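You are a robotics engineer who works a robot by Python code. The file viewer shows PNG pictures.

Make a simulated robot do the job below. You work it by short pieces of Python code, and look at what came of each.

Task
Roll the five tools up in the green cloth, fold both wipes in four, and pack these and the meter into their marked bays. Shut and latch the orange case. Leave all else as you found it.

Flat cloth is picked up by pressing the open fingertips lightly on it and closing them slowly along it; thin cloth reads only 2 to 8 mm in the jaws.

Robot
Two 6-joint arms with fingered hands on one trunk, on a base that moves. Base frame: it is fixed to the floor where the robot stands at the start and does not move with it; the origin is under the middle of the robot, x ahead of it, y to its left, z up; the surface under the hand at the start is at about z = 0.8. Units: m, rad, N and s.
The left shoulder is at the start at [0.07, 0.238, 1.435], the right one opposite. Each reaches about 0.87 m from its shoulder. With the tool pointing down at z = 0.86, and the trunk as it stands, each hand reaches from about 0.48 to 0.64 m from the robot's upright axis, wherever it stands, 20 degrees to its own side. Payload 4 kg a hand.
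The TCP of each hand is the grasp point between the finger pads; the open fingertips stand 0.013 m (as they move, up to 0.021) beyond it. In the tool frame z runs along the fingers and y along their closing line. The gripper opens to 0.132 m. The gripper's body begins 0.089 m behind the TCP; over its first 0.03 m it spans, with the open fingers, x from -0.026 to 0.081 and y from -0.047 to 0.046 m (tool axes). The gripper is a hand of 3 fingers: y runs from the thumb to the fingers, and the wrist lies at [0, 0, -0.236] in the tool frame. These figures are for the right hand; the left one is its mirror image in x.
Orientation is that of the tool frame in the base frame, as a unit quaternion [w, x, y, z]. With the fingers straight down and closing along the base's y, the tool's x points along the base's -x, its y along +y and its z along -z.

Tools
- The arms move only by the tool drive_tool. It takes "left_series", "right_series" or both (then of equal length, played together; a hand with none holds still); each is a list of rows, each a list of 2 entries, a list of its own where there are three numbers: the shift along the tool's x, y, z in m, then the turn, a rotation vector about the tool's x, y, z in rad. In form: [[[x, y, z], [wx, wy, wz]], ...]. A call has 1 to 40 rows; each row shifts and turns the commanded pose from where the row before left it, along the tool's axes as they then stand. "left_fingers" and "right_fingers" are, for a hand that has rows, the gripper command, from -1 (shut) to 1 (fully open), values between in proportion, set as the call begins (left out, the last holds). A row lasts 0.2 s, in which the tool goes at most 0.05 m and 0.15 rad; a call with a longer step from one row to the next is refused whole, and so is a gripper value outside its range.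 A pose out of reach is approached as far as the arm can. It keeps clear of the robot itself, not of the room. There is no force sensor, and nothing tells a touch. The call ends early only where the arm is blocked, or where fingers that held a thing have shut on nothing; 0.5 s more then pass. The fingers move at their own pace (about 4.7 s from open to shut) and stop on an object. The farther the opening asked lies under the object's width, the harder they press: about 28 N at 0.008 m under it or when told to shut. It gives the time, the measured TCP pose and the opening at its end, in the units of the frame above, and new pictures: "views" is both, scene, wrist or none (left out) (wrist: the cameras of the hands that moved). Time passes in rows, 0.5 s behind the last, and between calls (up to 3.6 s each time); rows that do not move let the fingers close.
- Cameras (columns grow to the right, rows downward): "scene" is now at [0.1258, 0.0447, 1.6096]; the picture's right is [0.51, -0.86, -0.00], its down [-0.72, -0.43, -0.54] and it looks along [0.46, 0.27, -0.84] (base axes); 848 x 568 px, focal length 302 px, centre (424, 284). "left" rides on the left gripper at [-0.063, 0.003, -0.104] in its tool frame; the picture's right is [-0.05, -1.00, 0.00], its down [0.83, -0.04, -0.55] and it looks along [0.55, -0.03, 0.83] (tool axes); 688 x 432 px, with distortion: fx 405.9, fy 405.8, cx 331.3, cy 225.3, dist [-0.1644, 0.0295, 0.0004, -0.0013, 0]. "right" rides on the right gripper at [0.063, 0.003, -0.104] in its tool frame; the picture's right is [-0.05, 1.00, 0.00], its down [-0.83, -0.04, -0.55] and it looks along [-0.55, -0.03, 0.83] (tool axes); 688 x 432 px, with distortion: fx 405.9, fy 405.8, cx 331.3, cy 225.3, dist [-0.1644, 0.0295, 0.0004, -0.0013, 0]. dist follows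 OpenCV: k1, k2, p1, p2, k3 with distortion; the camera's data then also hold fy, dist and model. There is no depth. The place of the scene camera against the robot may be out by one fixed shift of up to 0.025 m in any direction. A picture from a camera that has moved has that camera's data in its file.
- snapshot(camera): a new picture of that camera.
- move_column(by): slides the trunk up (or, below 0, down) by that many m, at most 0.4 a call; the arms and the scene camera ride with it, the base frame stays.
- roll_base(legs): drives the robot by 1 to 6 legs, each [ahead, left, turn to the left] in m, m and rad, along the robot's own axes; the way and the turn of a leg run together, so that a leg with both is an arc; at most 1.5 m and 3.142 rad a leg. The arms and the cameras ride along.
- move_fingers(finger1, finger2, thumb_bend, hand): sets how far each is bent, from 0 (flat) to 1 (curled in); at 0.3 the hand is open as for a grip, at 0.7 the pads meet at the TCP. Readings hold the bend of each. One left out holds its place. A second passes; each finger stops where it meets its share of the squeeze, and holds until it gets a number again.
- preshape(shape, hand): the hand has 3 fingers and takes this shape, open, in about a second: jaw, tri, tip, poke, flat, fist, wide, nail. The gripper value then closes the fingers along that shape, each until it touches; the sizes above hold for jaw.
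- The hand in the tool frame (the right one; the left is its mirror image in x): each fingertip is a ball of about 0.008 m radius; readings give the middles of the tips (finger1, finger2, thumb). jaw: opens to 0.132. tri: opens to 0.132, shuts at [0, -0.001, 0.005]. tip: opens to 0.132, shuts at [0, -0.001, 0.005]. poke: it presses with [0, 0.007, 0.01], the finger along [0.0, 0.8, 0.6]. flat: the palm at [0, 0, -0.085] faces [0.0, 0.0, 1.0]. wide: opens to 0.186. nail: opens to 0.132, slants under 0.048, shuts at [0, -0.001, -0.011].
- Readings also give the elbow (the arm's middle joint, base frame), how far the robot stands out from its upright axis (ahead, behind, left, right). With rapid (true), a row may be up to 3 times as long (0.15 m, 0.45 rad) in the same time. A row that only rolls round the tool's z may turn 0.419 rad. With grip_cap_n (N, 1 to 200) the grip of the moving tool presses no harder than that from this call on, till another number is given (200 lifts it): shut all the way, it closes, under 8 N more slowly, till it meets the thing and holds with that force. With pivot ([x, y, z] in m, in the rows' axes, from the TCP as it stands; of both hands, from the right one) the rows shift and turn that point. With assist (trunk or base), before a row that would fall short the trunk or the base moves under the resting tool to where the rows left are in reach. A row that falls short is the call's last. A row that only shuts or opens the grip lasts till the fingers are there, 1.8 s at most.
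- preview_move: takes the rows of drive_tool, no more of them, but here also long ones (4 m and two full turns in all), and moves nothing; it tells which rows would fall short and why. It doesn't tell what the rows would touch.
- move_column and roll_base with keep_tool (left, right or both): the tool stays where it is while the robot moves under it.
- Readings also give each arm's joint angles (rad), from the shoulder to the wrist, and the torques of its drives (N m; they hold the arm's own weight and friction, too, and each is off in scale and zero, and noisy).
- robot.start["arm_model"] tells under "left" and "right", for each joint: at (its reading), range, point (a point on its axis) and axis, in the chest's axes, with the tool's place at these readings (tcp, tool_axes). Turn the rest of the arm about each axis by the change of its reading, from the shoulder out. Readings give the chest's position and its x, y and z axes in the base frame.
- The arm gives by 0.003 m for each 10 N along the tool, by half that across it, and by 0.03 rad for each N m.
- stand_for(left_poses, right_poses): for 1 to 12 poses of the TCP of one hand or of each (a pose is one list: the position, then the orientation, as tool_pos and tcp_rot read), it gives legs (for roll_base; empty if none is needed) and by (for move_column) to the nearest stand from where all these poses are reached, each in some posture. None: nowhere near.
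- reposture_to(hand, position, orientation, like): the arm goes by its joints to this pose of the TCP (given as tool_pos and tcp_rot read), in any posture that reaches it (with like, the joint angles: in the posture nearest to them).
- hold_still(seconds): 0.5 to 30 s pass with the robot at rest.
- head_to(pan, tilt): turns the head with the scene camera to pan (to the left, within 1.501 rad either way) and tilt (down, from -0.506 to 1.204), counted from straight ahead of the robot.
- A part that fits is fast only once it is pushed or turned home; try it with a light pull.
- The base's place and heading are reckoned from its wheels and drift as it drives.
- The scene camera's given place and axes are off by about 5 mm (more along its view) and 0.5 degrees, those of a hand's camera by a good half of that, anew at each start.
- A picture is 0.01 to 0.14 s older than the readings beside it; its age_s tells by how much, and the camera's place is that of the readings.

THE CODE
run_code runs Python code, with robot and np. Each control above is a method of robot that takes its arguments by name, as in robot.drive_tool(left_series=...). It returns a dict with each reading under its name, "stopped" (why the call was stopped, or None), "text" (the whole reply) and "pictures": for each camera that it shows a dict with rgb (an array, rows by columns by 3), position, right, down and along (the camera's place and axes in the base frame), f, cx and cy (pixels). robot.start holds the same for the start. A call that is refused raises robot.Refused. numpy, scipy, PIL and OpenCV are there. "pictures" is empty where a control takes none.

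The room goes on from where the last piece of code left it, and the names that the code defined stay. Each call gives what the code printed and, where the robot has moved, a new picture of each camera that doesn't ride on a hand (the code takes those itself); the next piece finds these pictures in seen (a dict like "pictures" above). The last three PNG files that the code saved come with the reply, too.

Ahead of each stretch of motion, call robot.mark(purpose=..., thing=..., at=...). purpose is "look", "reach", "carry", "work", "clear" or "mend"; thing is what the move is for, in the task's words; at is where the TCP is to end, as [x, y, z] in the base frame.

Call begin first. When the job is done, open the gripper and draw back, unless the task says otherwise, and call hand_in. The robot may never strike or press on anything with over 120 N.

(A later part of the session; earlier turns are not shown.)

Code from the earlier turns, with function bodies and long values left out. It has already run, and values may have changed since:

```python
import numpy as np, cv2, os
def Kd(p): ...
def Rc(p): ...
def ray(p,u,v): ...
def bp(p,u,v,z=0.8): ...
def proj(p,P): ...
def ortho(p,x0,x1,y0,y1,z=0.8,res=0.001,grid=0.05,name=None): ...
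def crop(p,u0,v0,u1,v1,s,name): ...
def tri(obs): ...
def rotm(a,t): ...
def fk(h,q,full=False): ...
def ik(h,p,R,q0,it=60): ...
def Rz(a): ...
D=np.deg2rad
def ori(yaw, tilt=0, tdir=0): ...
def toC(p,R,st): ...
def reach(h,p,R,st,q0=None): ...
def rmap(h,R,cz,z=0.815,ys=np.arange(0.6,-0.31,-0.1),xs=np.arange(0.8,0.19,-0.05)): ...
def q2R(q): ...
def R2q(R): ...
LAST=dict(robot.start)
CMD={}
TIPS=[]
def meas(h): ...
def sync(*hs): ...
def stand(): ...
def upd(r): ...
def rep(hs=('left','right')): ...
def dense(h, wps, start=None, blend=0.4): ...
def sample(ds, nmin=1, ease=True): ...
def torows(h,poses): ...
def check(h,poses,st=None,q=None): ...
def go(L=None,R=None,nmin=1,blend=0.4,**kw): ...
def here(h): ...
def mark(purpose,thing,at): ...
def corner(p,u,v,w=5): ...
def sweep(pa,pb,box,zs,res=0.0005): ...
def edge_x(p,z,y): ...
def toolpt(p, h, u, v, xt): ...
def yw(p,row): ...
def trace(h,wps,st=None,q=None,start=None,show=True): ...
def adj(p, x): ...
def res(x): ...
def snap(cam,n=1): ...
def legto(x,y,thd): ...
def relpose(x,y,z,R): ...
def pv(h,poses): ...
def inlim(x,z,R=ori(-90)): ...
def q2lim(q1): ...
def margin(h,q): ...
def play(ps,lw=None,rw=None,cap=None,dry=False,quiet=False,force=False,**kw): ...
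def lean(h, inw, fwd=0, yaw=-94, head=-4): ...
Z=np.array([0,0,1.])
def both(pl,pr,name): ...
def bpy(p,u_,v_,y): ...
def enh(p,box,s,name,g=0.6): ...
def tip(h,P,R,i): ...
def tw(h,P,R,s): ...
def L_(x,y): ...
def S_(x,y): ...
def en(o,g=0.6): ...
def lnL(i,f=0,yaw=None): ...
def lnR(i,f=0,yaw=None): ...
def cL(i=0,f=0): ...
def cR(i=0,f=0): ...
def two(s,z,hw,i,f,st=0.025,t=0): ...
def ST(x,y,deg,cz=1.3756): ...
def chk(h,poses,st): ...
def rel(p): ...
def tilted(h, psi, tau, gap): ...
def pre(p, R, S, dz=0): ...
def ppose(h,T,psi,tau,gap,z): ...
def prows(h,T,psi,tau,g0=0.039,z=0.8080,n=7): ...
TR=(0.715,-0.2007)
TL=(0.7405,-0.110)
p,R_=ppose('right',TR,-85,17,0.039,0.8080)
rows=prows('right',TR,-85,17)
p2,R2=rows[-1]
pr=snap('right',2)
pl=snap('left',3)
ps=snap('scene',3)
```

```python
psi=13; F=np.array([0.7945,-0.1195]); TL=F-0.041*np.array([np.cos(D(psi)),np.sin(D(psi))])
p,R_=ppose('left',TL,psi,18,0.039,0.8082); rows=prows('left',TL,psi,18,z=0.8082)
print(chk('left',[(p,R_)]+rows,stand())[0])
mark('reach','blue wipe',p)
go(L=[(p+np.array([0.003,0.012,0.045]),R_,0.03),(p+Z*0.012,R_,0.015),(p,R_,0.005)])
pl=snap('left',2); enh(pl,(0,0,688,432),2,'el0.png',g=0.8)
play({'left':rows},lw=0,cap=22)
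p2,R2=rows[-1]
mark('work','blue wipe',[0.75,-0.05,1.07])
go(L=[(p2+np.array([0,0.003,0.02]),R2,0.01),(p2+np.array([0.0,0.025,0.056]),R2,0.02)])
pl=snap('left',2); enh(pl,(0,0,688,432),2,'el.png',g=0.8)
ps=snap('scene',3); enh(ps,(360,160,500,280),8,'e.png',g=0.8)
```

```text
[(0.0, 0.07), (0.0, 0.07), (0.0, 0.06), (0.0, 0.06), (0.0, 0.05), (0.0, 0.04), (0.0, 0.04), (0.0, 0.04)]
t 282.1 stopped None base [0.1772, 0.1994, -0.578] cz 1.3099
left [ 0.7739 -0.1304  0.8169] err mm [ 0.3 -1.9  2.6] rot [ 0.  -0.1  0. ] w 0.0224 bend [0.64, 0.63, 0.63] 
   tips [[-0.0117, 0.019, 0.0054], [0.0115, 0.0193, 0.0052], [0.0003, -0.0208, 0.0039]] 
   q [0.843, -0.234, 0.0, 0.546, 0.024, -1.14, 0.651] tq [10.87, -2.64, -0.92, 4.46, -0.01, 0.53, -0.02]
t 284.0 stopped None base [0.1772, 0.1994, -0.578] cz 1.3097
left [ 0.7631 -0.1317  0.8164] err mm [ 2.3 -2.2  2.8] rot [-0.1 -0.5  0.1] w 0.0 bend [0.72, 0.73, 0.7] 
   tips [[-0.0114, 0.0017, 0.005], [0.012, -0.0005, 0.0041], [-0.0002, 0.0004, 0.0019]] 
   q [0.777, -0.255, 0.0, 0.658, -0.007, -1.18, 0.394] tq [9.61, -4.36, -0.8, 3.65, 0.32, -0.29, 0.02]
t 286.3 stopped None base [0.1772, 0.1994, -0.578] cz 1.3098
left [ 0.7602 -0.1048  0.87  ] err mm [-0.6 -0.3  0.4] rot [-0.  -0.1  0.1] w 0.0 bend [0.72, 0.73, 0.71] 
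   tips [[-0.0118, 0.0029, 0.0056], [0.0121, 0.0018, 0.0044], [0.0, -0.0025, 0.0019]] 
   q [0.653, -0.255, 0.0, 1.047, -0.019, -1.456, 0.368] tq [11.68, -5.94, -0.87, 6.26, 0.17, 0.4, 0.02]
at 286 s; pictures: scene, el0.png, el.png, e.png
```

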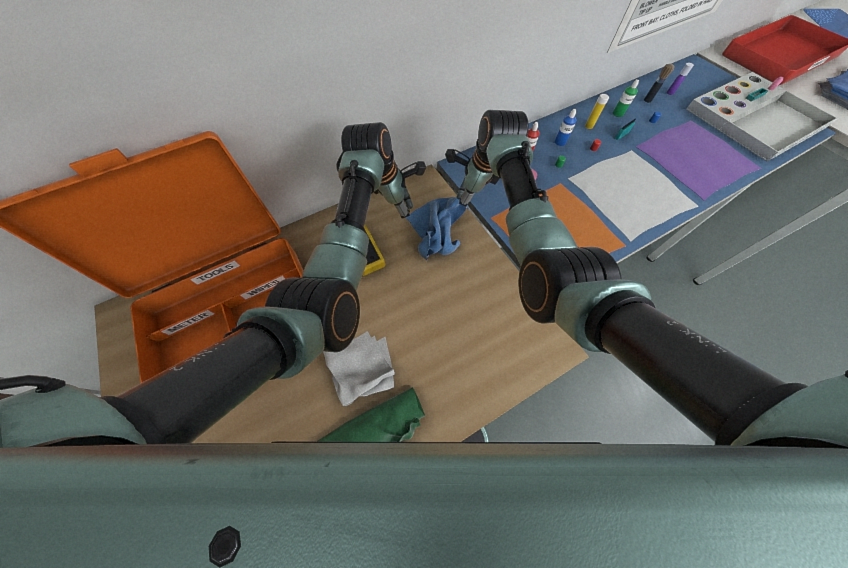

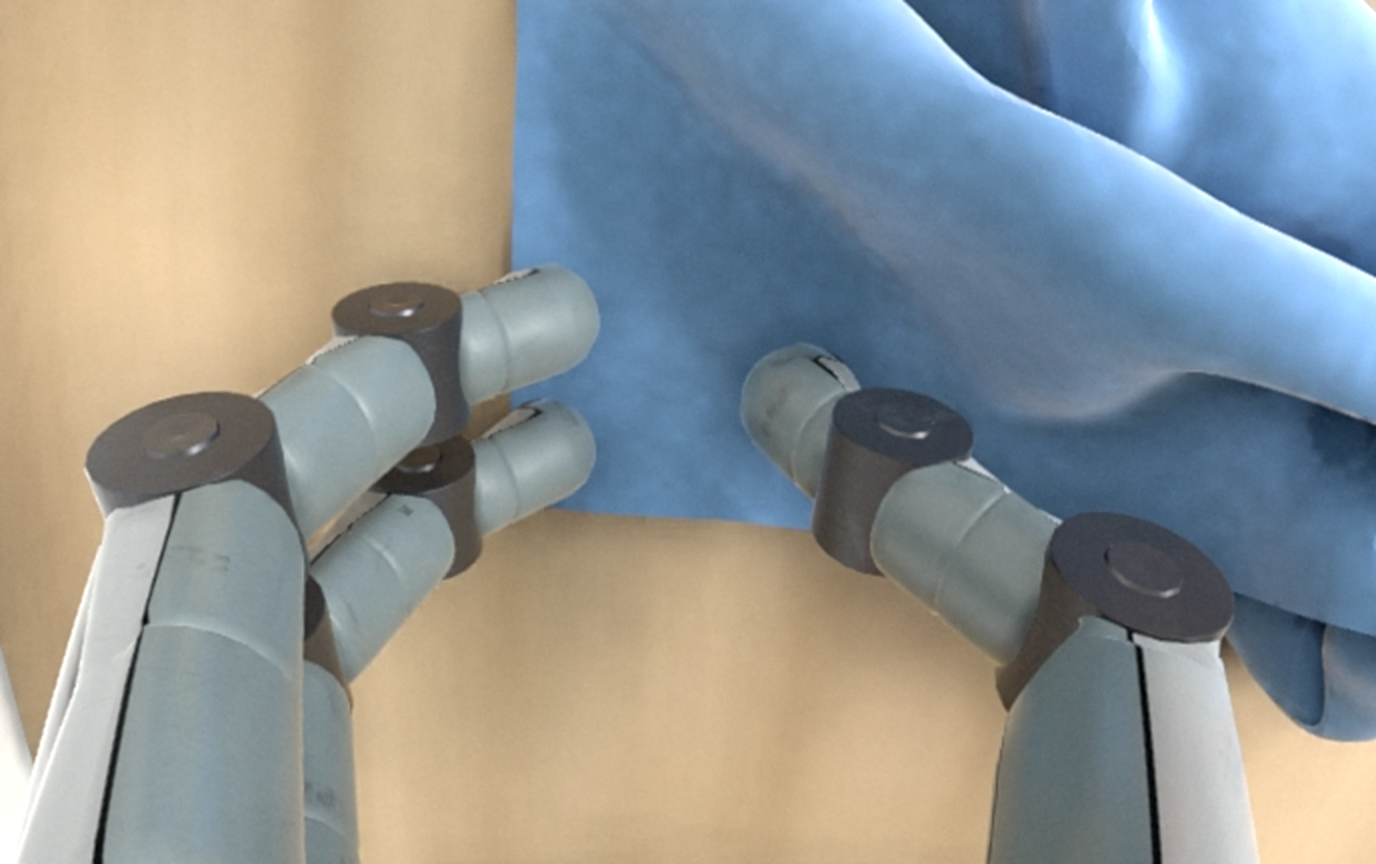

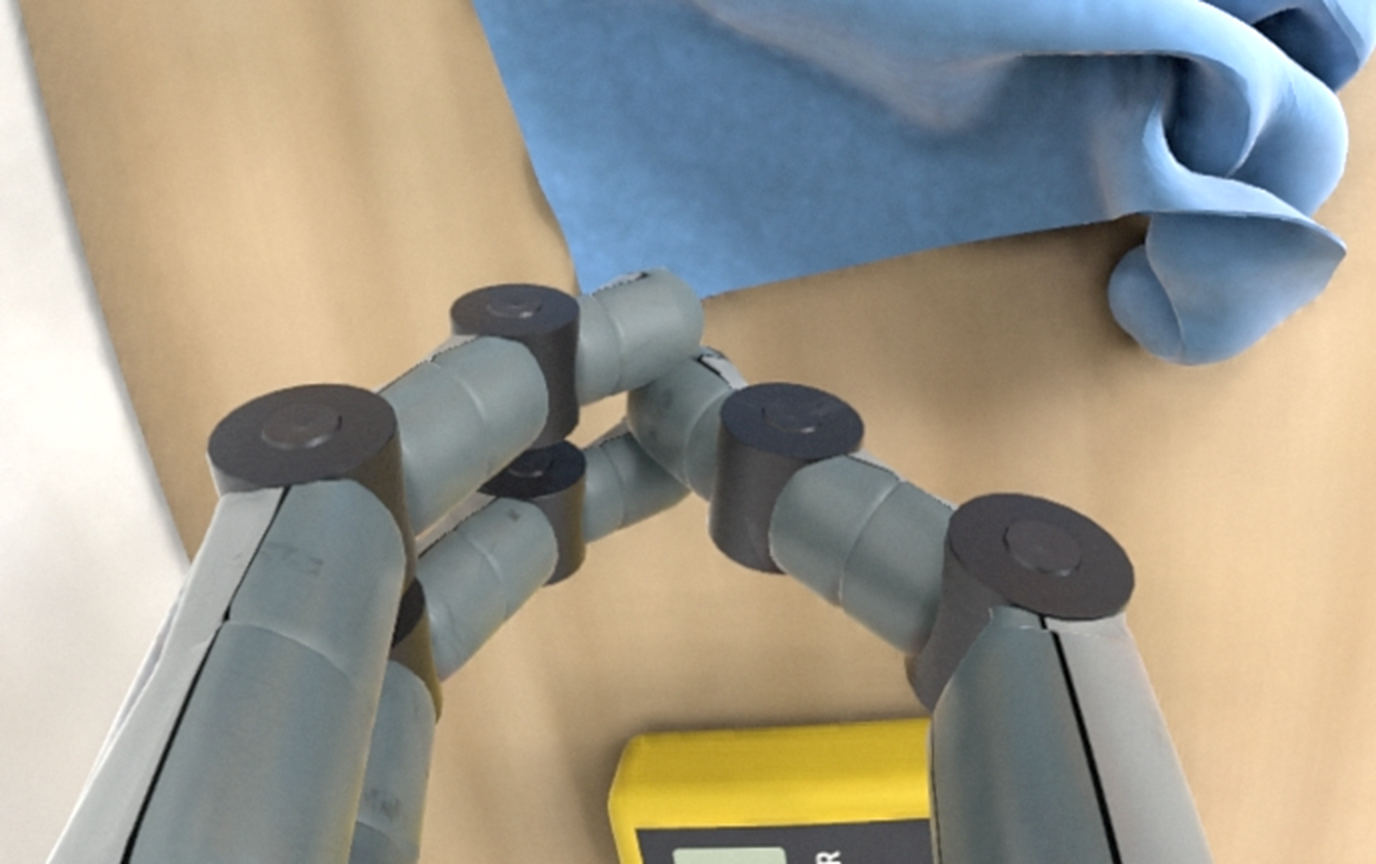

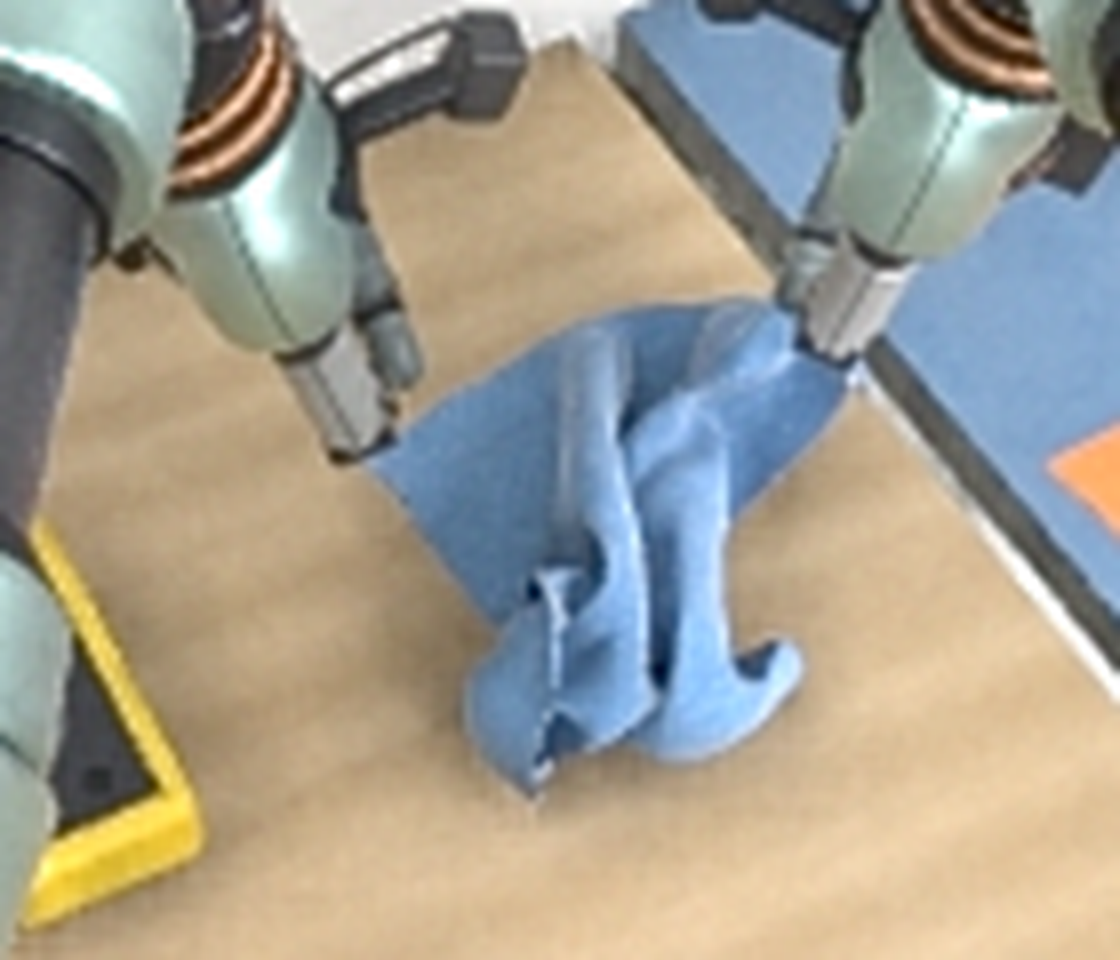

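```python
pl=snap('left',3); ortho(pl,0.66,0.85,-0.22,-0.06,z=0.802,res=0.0002,grid=0.02,name='o2.png')
ortho(ps,0.60,0.87,-0.30,-0.04,z=0.802,res=0.00028,grid=0.02,name='o.png')
import collections
T_=[t for t in TIPS if t[1]=='jaw' and t[0]=='left']
d=collections.defaultdict(list)
for t in T_: d[round(t[2]*200)/200].append(t[4])
for k in sorted(d): print(k,len(d[k]),np.mean(d[k],0).round(4).tolist())
```

```text
0.0 23 [[-0.012, 0.0035, 0.0053], [0.0117, 0.0032, 0.005], [-0.0002, -0.0072, 0.0041]]
0.01 5 [[-0.012, 0.0125, 0.005], [0.0125, 0.0126, 0.0048], [-0.0002, -0.0143, 0.0038]]
0.02 8 [[-0.0118, 0.0191, 0.0054], [0.0116, 0.0192, 0.0052], [0.0003, -0.0208, 0.0039]]
0.025 19 [[-0.0123, 0.0201, 0.0045], [0.0121, 0.0197, 0.0053], [0.0003, -0.022, 0.0045]]
0.03 10 [[-0.0121, 0.0233, 0.0052], [0.0119, 0.023, 0.0056], [0.0001, -0.0238, 0.0041]]
0.035 18 [[-0.0122, 0.0247, 0.0049], [0.012, 0.0242, 0.005], [-0.0001, -0.0255, 0.0038]]
0.04 4 [[-0.0124, 0.0277, 0.0054], [0.0124, 0.0277, 0.0053], [-0.0001, -0.029, 0.0042]]
0.045 1 [[-0.0125, 0.03, 0.005], [0.0116, 0.0304, 0.0045], [0.0006, -0.0311, 0.0036]]
0.05 2 [[-0.0113, 0.0332, 0.0047], [0.0124, 0.0325, 0.0048], [0.0001, -0.0338, 0.0036]]
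0.125 1 [[-0.0119, 0.0704, 0.0065], [0.0124, 0.07, 0.0059], [-0.001, -0.0732, 0.0053]]
0.13 3 [[-0.0121, 0.0741, 0.0049], [0.0121, 0.0737, 0.0053], [-0.0001, -0.0749, 0.0038]]
at 286 s; pictures: o2.png, o.png
```

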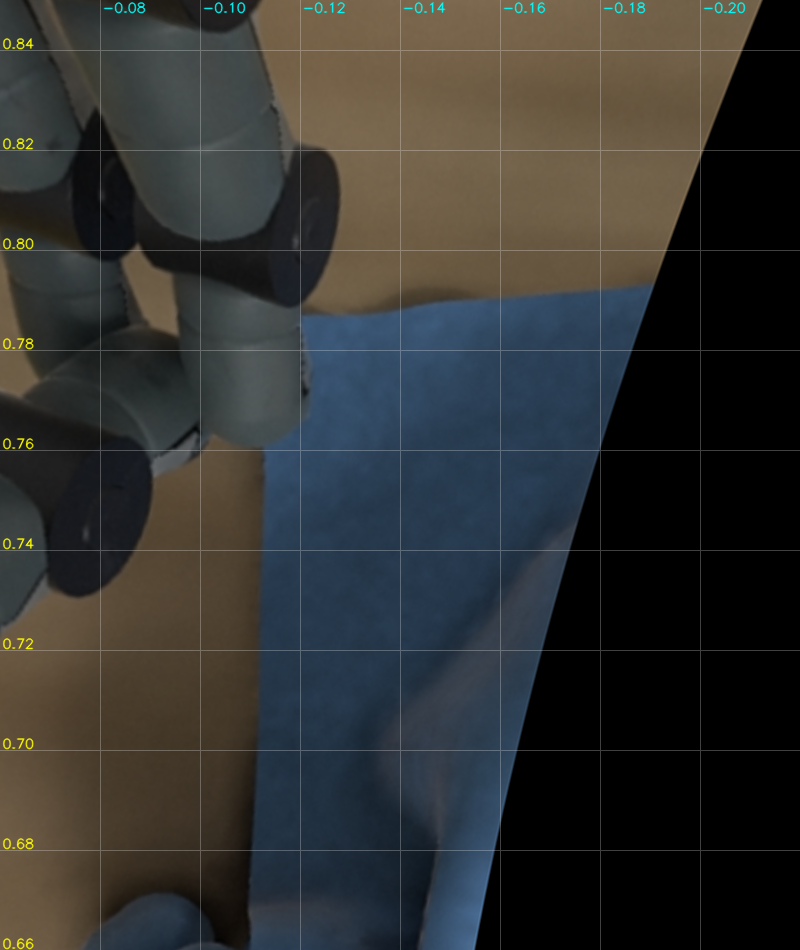

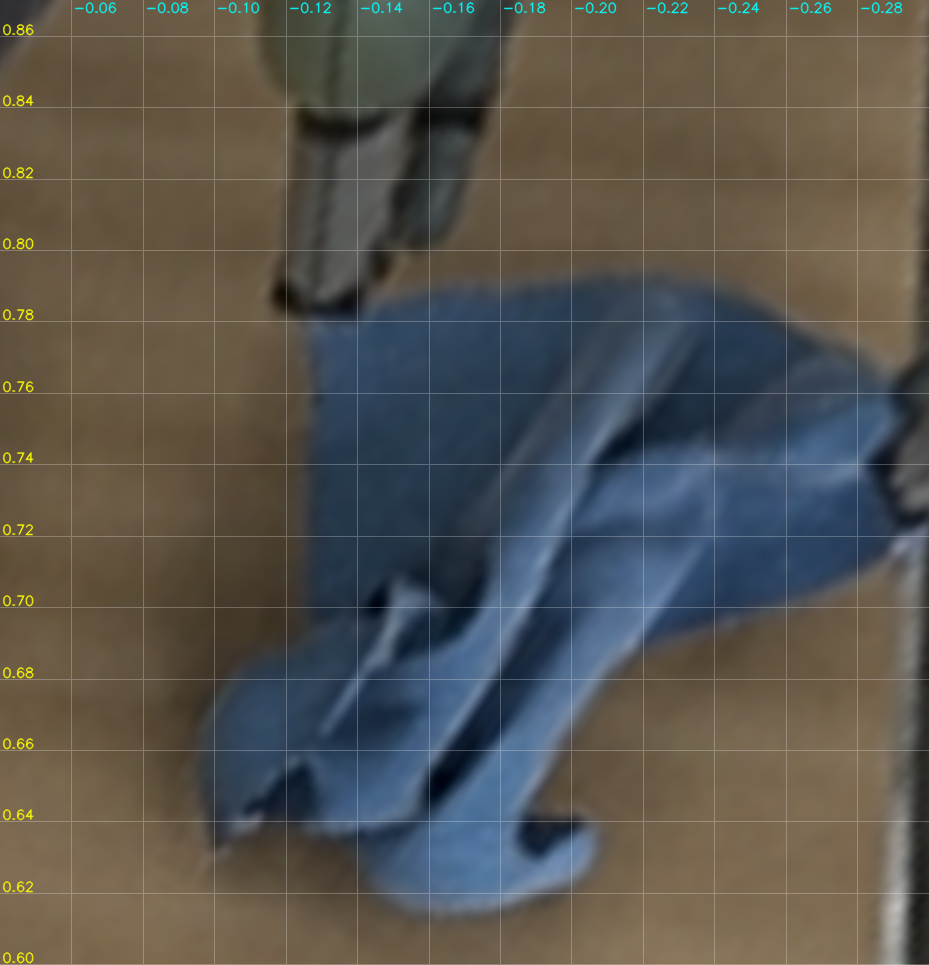

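```python
for psi in (10,20,30):
  F=np.array([0.780,-0.1205]); T=F-0.053*np.array([np.cos(D(psi)),np.sin(D(psi))])
  for tau in (6,9,12,15):
    print('L',psi,tau,T.round(4),chk('left',[ppose('left',T,psi,tau,0.052,0.808)]+prows('left',T,psi,tau,0.052,n=9)[::4],stand())[0])
```

```text
L 10 6 [ 0.7278 -0.1297] [(0.021, 0.0), (0.02, 0.0), (0.013, 0.04), (0.005, 0.03)]
L 10 9 [ 0.7278 -0.1297] [(0.006, 0.05), (0.005, 0.05), (0.0, 0.03), (0.0, 0.01)]
L 10 12 [ 0.7278 -0.1297] [(0.0, 0.05), (0.0, 0.05), (0.0, 0.02), (0.0, -0.0)]
L 10 15 [ 0.7278 -0.1297] [(0.0, 0.04), (0.0, 0.04), (0.0, 0.01), (0.0, -0.01)]
L 20 6 [ 0.7302 -0.1386] [(0.025, 0.05), (0.025, 0.05), (0.022, 0.03), (0.017, 0.02)]
L 20 9 [ 0.7302 -0.1386] [(0.009, 0.04), (0.009, 0.04), (0.003, 0.02), (0.0, 0.02)]
L 20 12 [ 0.7302 -0.1386] [(0.0, 0.04), (0.0, 0.03), (0.0, 0.01), (0.0, -0.01)]
L 20 15 [ 0.7302 -0.1386] [(0.0, 0.02), (0.0, 0.02), (0.0, -0.01), (0.0, -0.02)]
L 30 6 [ 0.7341 -0.147 ] [(0.025, 0.02), (0.025, 0.02), (0.023, -0.0), (0.021, -0.01)]
L 30 9 [ 0.7341 -0.147 ] [(0.012, 0.01), (0.012, 0.01), (0.01, -0.0), (0.008, -0.0)]
L 30 12 [ 0.7341 -0.147 ] [(0.0, 0.04), (0.0, 0.03), (0.0, 0.01), (0.0, -0.01)]
L 30 15 [ 0.7341 -0.147 ] [(0.0, 0.01), (0.0, 0.0), (0.0, -0.02), (0.0, -0.03)]
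at 286 s; pictures: none, as the robot has not moved
```

```python
psi=12; tau=13; F=np.array([0.780,-0.120]); dd=np.array([np.cos(D(psi)),np.sin(D(psi))]); M=F-0.0267*dd
def mpose(h,M,psi,tau,gap,z):
    R=tilted(h,psi,tau,gap); sx=0.006 if h=='left' else -0.006
    return (np.array([M[0],M[1],z])-R@np.array([sx,0,0.0046]),R)
p,R_=mpose('left',M,psi,tau,0.050,0.8080); rows=[mpose('left',M,psi,tau,g,0.8080) for g in (0.049,0.045,0.04,0.035,0.031,0.028,0.026,0.026)]
print(chk('left',[(p,R_)]+rows,stand())[0])
mark('mend','blue wipe',p)
go(L=[(p+np.array([0.0,0.006,0.035]),R_,0.008),(p+Z*0.012,R_,0.012),(p,R_,0.005)],lw=0.035,nmin=7)
pl=snap('left',2); enh(pl,(0,0,688,432),2,'el0.png',g=0.8)
play({'left':rows},lw=0,cap=22)
pl=snap('left',2); enh(pl,(0,0,688,432),2,'el.png',g=0.8)
```

```text
[(0.0, 0.04), (0.0, 0.04), (0.0, 0.04), (0.0, 0.04), (0.0, 0.04), (0.0, 0.04), (0.0, 0.04), (0.0, 0.04), (0.0, 0.04)]
t 288.6 stopped None base [0.1772, 0.1994, -0.578] cz 1.3099
left [ 0.7542 -0.1321  0.8164] err mm [ 0.7 -1.7  2.6] rot [ 0.1 -0.3 -0. ] w 0.0355 bend [0.59, 0.6, 0.59] 
   tips [[-0.0116, 0.026, 0.0058], [0.012, 0.0249, 0.0051], [-0.0001, -0.0269, 0.0041]] 
   q [0.876, -0.274, 0.0, 0.487, -0.058, -1.185, 0.757] tq [11.16, -3.07, -0.79, 4.74, 0.02, 0.55, -0.01]
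t 290.6 stopped None base [0.1773, 0.1994, -0.578] cz 1.3098
left [ 0.755  -0.1327  0.8169] err mm [ 2.7 -2.4  3.2] rot [ 0.  -0.3  0.2] w 0.0 bend [0.71, 0.7, 0.7] 
   tips [[-0.0122, 0.0049, 0.0057], [0.0117, 0.0068, 0.0064], [0.0003, -0.0074, 0.0056]] 
   q [0.871, -0.276, 0.0, 0.499, -0.061, -1.19, 0.567] tq [9.03, -5.22, -0.83, 3.88, 0.12, -0.39, 0.02]
at 291 s; pictures: scene, el0.png, el.png
```

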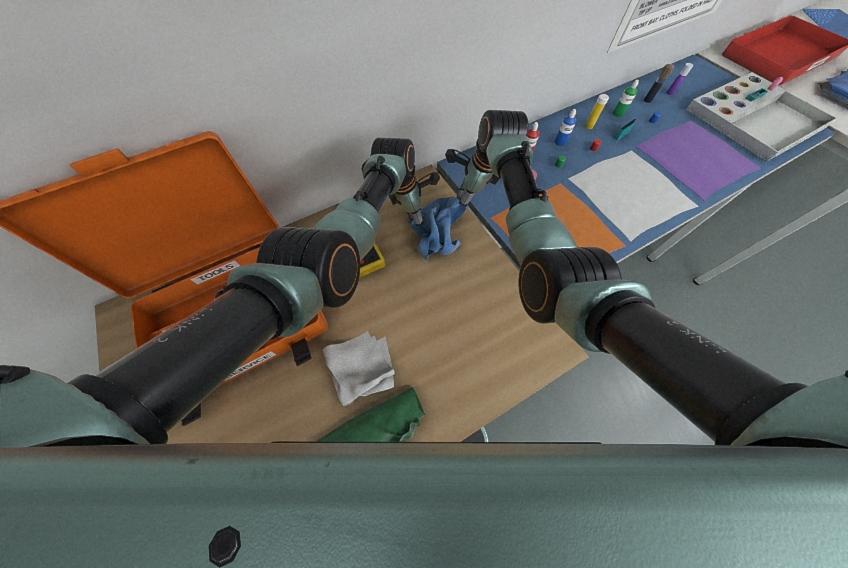

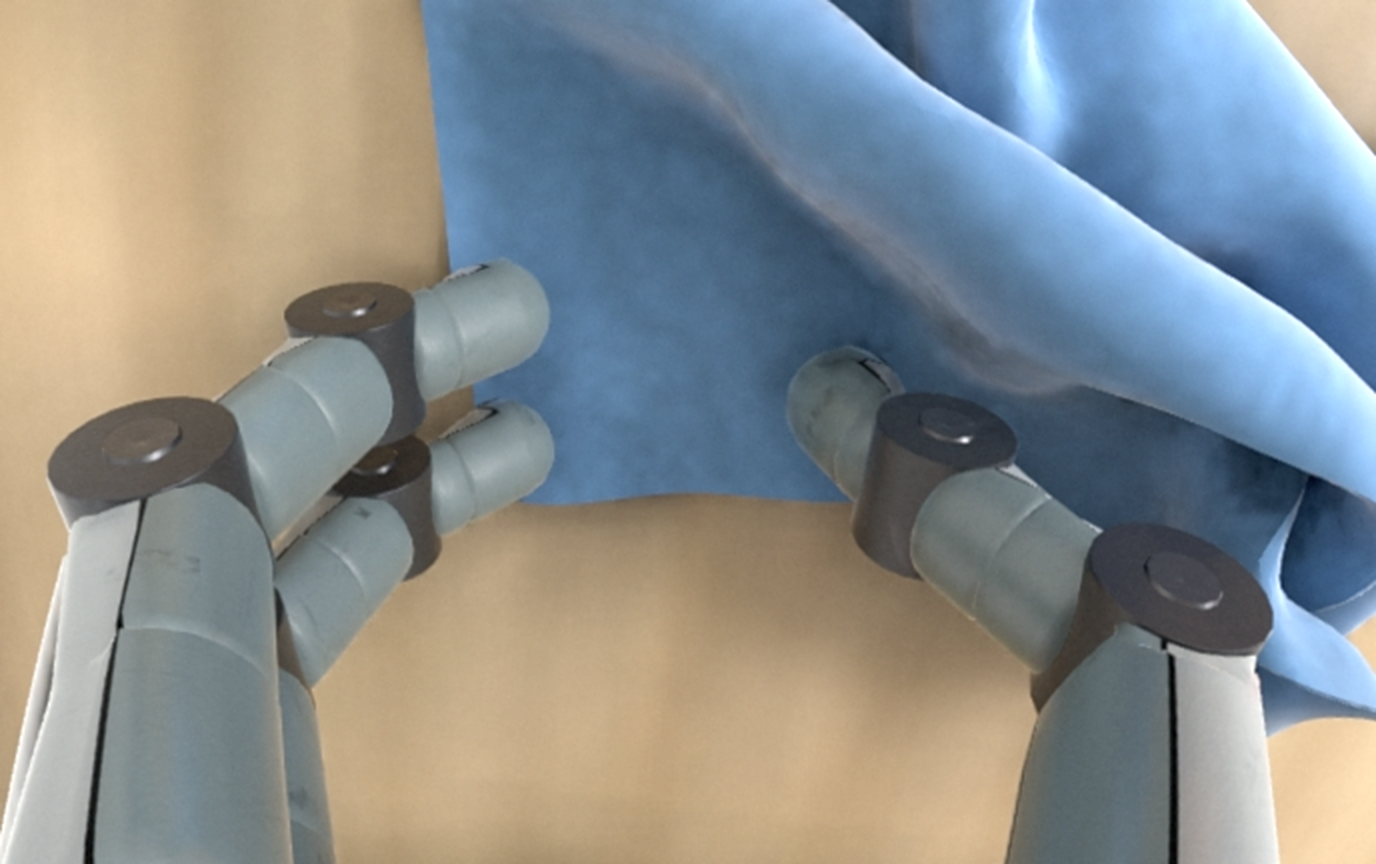

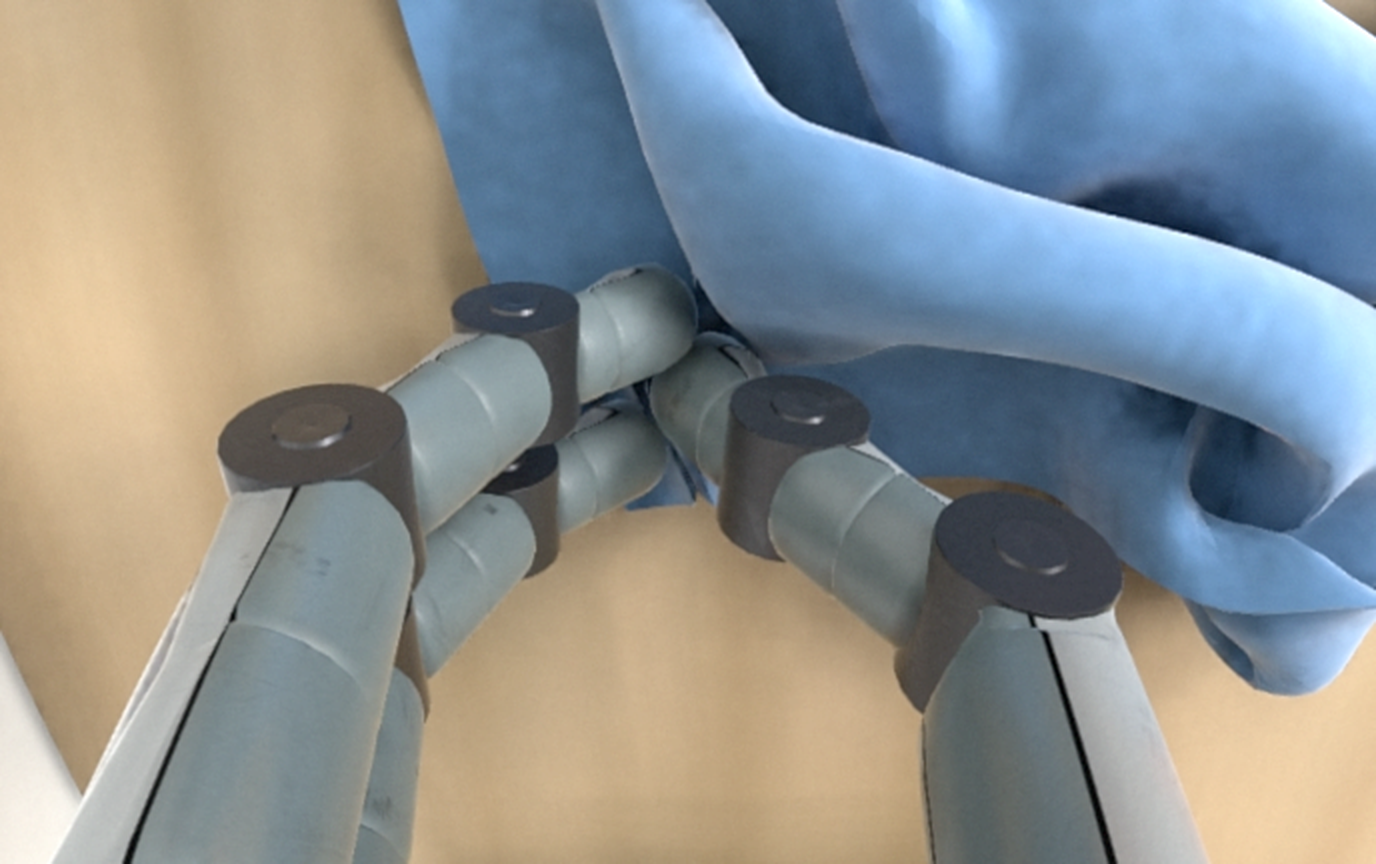

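```python
def rp(h,x,y,z,i,f,yaw=-90):
    return relpose(x,y,z,lean(h,i,f,yaw,0))
mark('work','blue wipe',rp('left',0.63,0.10,1.0,16,10)[0])
p2,R2=CMD['left']
go(L=[(p2+np.array([0,0.003,0.02]),R2,0.01),(p2+np.array([0.003,0.022,0.056]),R2,0.02)],quiet=True)
pl=snap('left',2); enh(pl,(0,0,688,432),2,'el.png',g=0.8)
print(LAST['left_fingertips'])
```

```text
[[-0.0111, -0.0017, 0.0035], [0.0117, 0.0068, 0.0064], [0.0, -0.0052, 0.0052]]
at 293 s; pictures: scene, el.png
```

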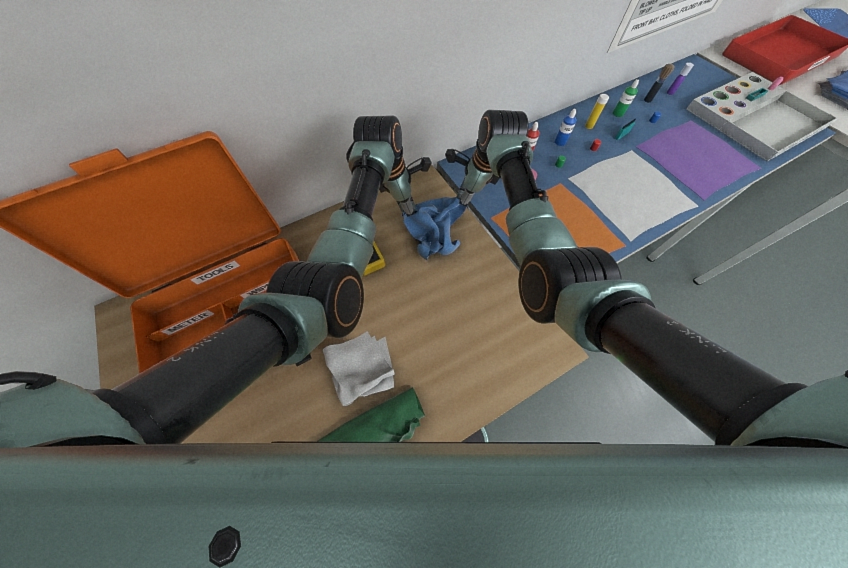

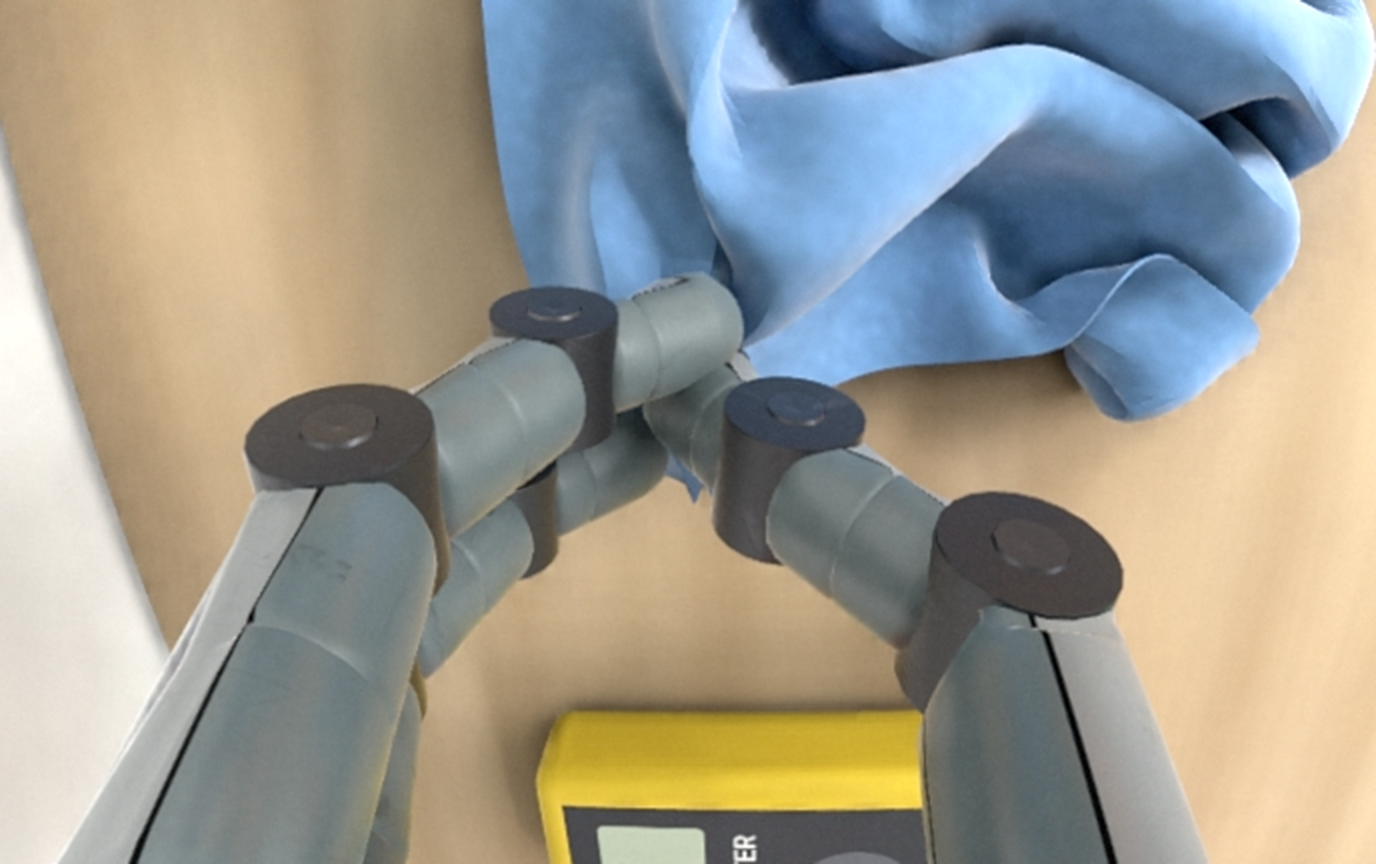

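```python
Lw=[rp('left',0.655,0.085,0.93,14,8,-92)+(0.025,),rp('left',0.64,0.10,1.01,18,6,-100)+(0.025,)]
Rw=[rp('right',0.665,-0.095,0.93,12,10,-95)+(0.025,),rp('right',0.64,-0.10,1.01,18,6,-65)+(0.025,)]
print([w[0].round(3) for w in Lw+Rw])
if go(L=Lw,R=Rw,dry=True):
    go(L=Lw,R=Rw)
    r=upd(robot.move_column(by=0.066)); sync(); print(r['stopped'],LAST['chest position'])
    ps=snap('scene',3); enh(ps,(330,90,530,260),6,'e.png',g=0.8)
    pl=snap('left',2); pr=snap('right',2); both(pl,pr,'both.png')
```

```text
[array([ 0.779, -0.091,  0.93 ]), array([ 0.774, -0.07 ,  1.01 ]), array([ 0.689, -0.247,  0.93 ]), array([ 0.665, -0.238,  1.01 ])]
left 9 rows; margin, ik err, q (np.float64(0.025), np.float64(0.0001), array([ 0.83, -0.14,  0.  ,  1.21,  0.22, -1.9 , -0.01]))
right 9 rows; margin, ik err, q (np.float64(0.094), np.float64(0.0001), array([ 0.83, -0.14,  0.  ,  1.21,  0.22, -1.9 , -0.27]))
every row is in reach
left fingertips at the last pose, as now bent (base frame): [[0.764, -0.079, 1.01], [0.787, -0.069, 1.002], [0.77, -0.069, 1.005]]
right fingertips at the last pose, as now bent (base frame): [[0.668, -0.225, 1.008], [0.669, -0.249, 1.003], [0.663, -0.236, 1.006]]
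t 295.1 stopped None base [0.1772, 0.1994, -0.578] cz 1.3098
left [ 0.7745 -0.0706  1.0103] err mm [ 0.  -0.6  0.3] rot [ 0.1 -0.1 -0.2] w 0.0 bend [0.74, 0.7, 0.7] 
   tips [[-0.0111, -0.0017, 0.0035], [0.0117, 0.0068, 0.0064], [0.0, -0.0052, 0.0052]] 
   q [0.831, -0.148, 0.0, 1.213, 0.211, -1.904, -0.012] tq [12.06, -3.38, -0.85, 5.78, 0.23, 0.36, 0.0]
right [ 0.6643 -0.2376  1.0109] err mm [-0.9 -0.1  0.9] rot [ 0.  -0.1 -0.1] w 0.0 bend [0.72, 0.71, 0.7] 
   tips [[0.012, 0.0007, 0.0068], [-0.0113, 0.006, 0.0057], [0.0007, -0.0015, 0.004]] 
   q [0.82, -0.136, 0.0, 1.236, 0.223, -1.915, -0.264] tq [26.18, -1.23, -0.24, 4.83, 0.2, 0.16, 0.03]
None [0.1843, 0.1957, 1.3754]
at 298 s; pictures: scene, e.png, both.png
```

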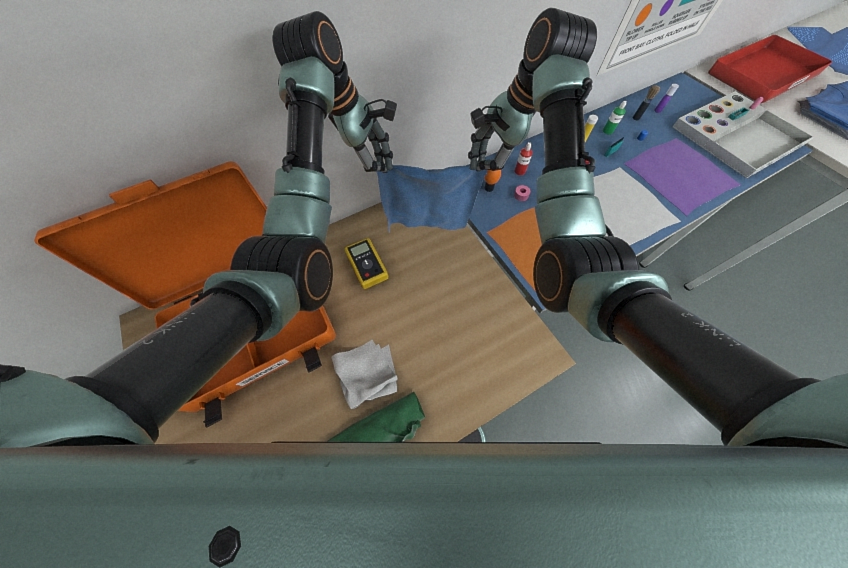

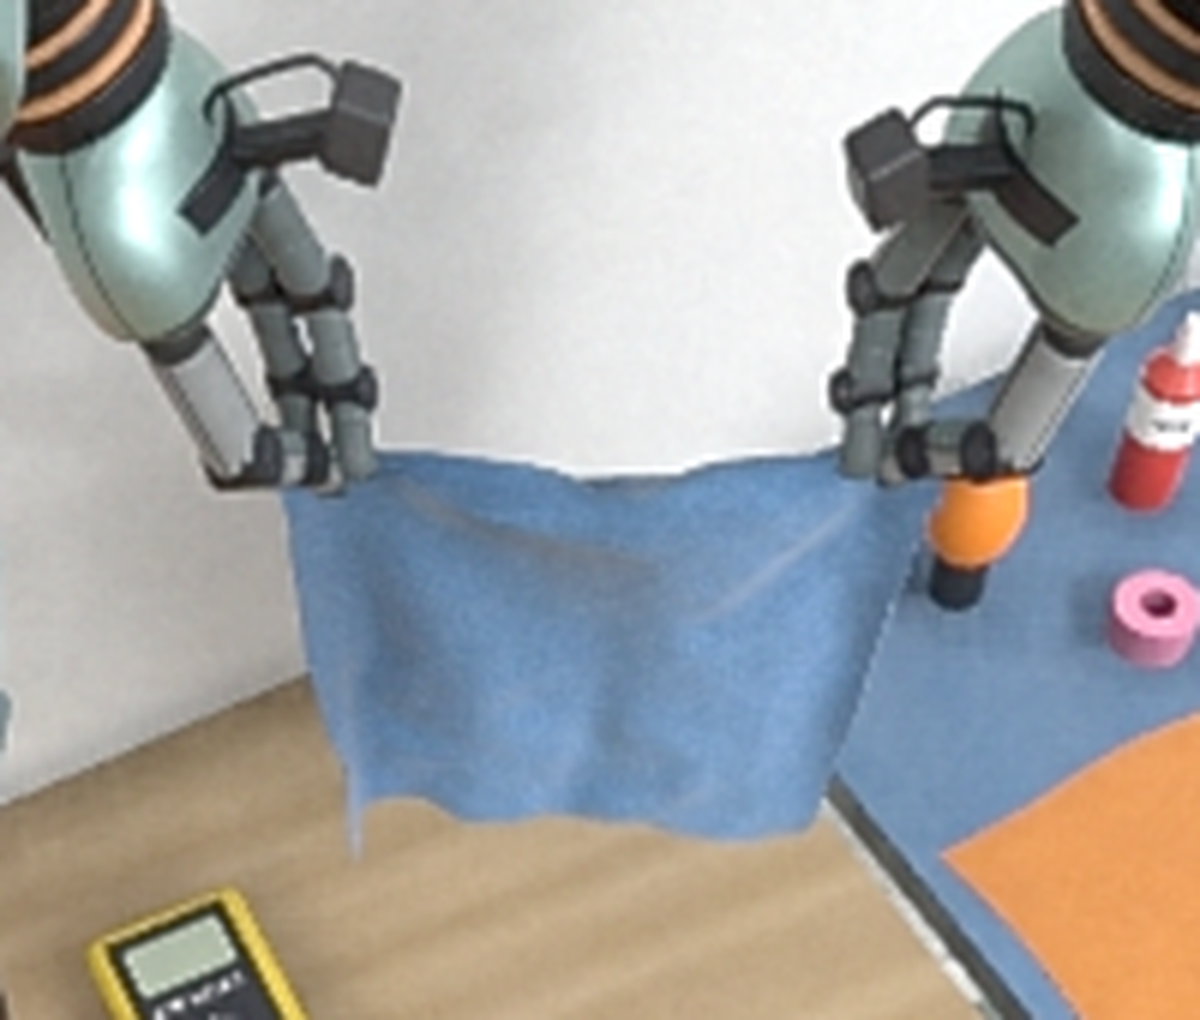

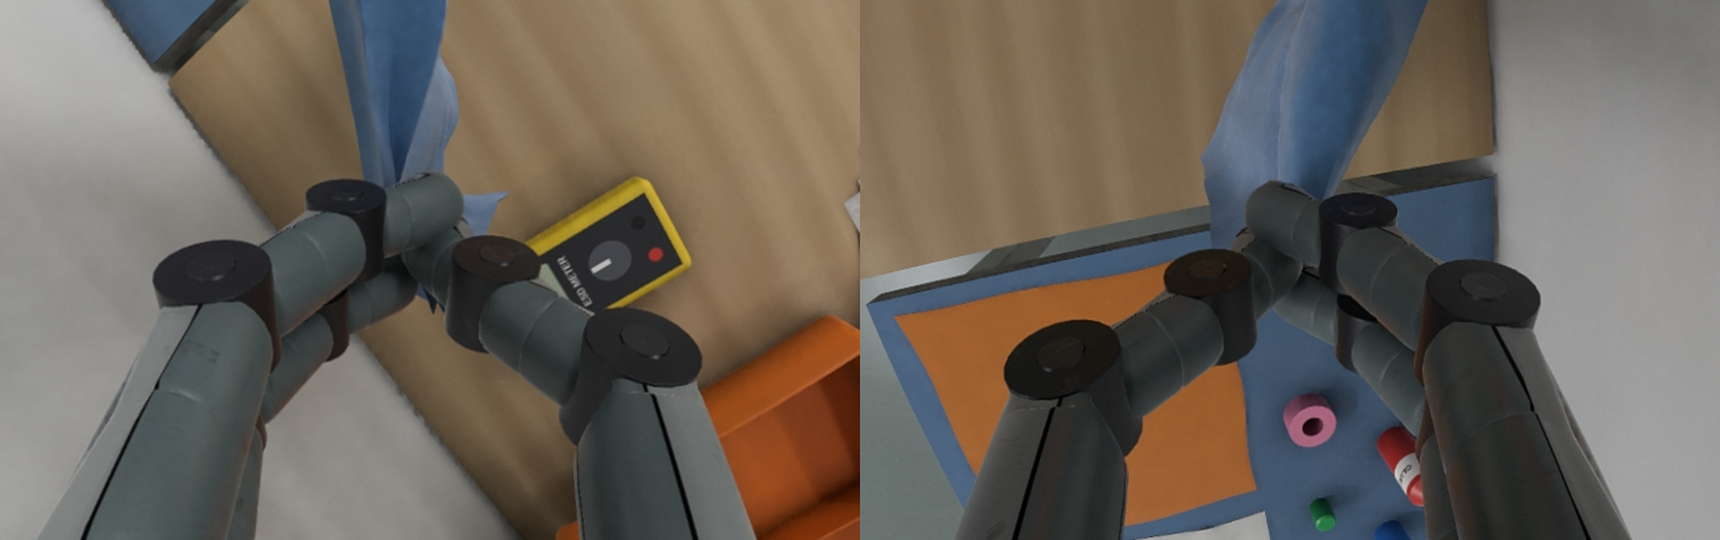

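```python
mark('carry','blue wipe',[0.50,0.015,1.05])
r=upd(robot.roll_base(legs=[legto(-0.128,-0.035,-5)])); sync(); print(r['stopped'],LAST['robot x, y, heading'])
Lw=[rp('left',0.635,0.106,1.05,18,4,-98)+(0.012,)]; Rw=[rp('right',0.635,-0.106,1.05,18,4,-70)+(0.012,)]
if go(L=Lw,R=Rw,dry=True):
    go(L=Lw,R=Rw)
    ps=snap('scene',3); enh(ps,(330,110,530,280),6,'e.png',g=0.8)
    pl=snap('left',2); pr=snap('right',2); both(pl,pr,'both.png')
```

```text
None [-0.1208, -0.031, -0.076]
left 4 rows; margin, ik err, q (np.float64(0.113), np.float64(0.0001), array([ 0.8 , -0.12,  0.  ,  1.17,  0.23, -1.87,  0.02]))
right 4 rows; margin, ik err, q (np.float64(0.11), np.float64(0.0001), array([ 0.81, -0.13,  0.  ,  1.16,  0.23, -1.87, -0.19]))
every row is in reach
left fingertips at the last pose, as now bent (base frame): [[0.518, 0.012, 1.05], [0.533, 0.032, 1.042], [0.518, 0.024, 1.045]]
right fingertips at the last pose, as now bent (base frame): [[0.505, -0.174, 1.048], [0.514, -0.195, 1.042], [0.505, -0.186, 1.046]]
t 303.5 stopped None base [-0.1208, -0.031, -0.076] cz 1.3754
left [0.5235 0.0249 1.0495] err mm [ 0.5  0.6 -0.5] rot [0.2 0.1 0.2] w 0.0 bend [0.74, 0.7, 0.7] 
   tips [[-0.0111, -0.0017, 0.0035], [0.0117, 0.0068, 0.0064], [0.0, -0.0052, 0.0052]] 
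   q [0.805, -0.129, 0.0, 1.176, 0.225, -1.881, 0.017] tq [12.71, -0.96, -0.84, 6.21, -0.05, 0.16, 0.02]
right [ 0.5071 -0.1861  1.0499] err mm [ 0.2  1.  -0.1] rot [ 0.2 -0.1  0.1] w 0.0 bend [0.72, 0.71, 0.7] 
   tips [[0.012, 0.0007, 0.0068], [-0.012, 0.0043, 0.0064], [0.0007, -0.0015, 0.004]] 
   q [0.799, -0.122, 0.0, 1.189, 0.237, -1.883, -0.194] tq [25.33, -0.04, -0.02, 5.61, -0.01, -0.01, -0.05]
at 304 s; pictures: scene, e.png, both.png
```

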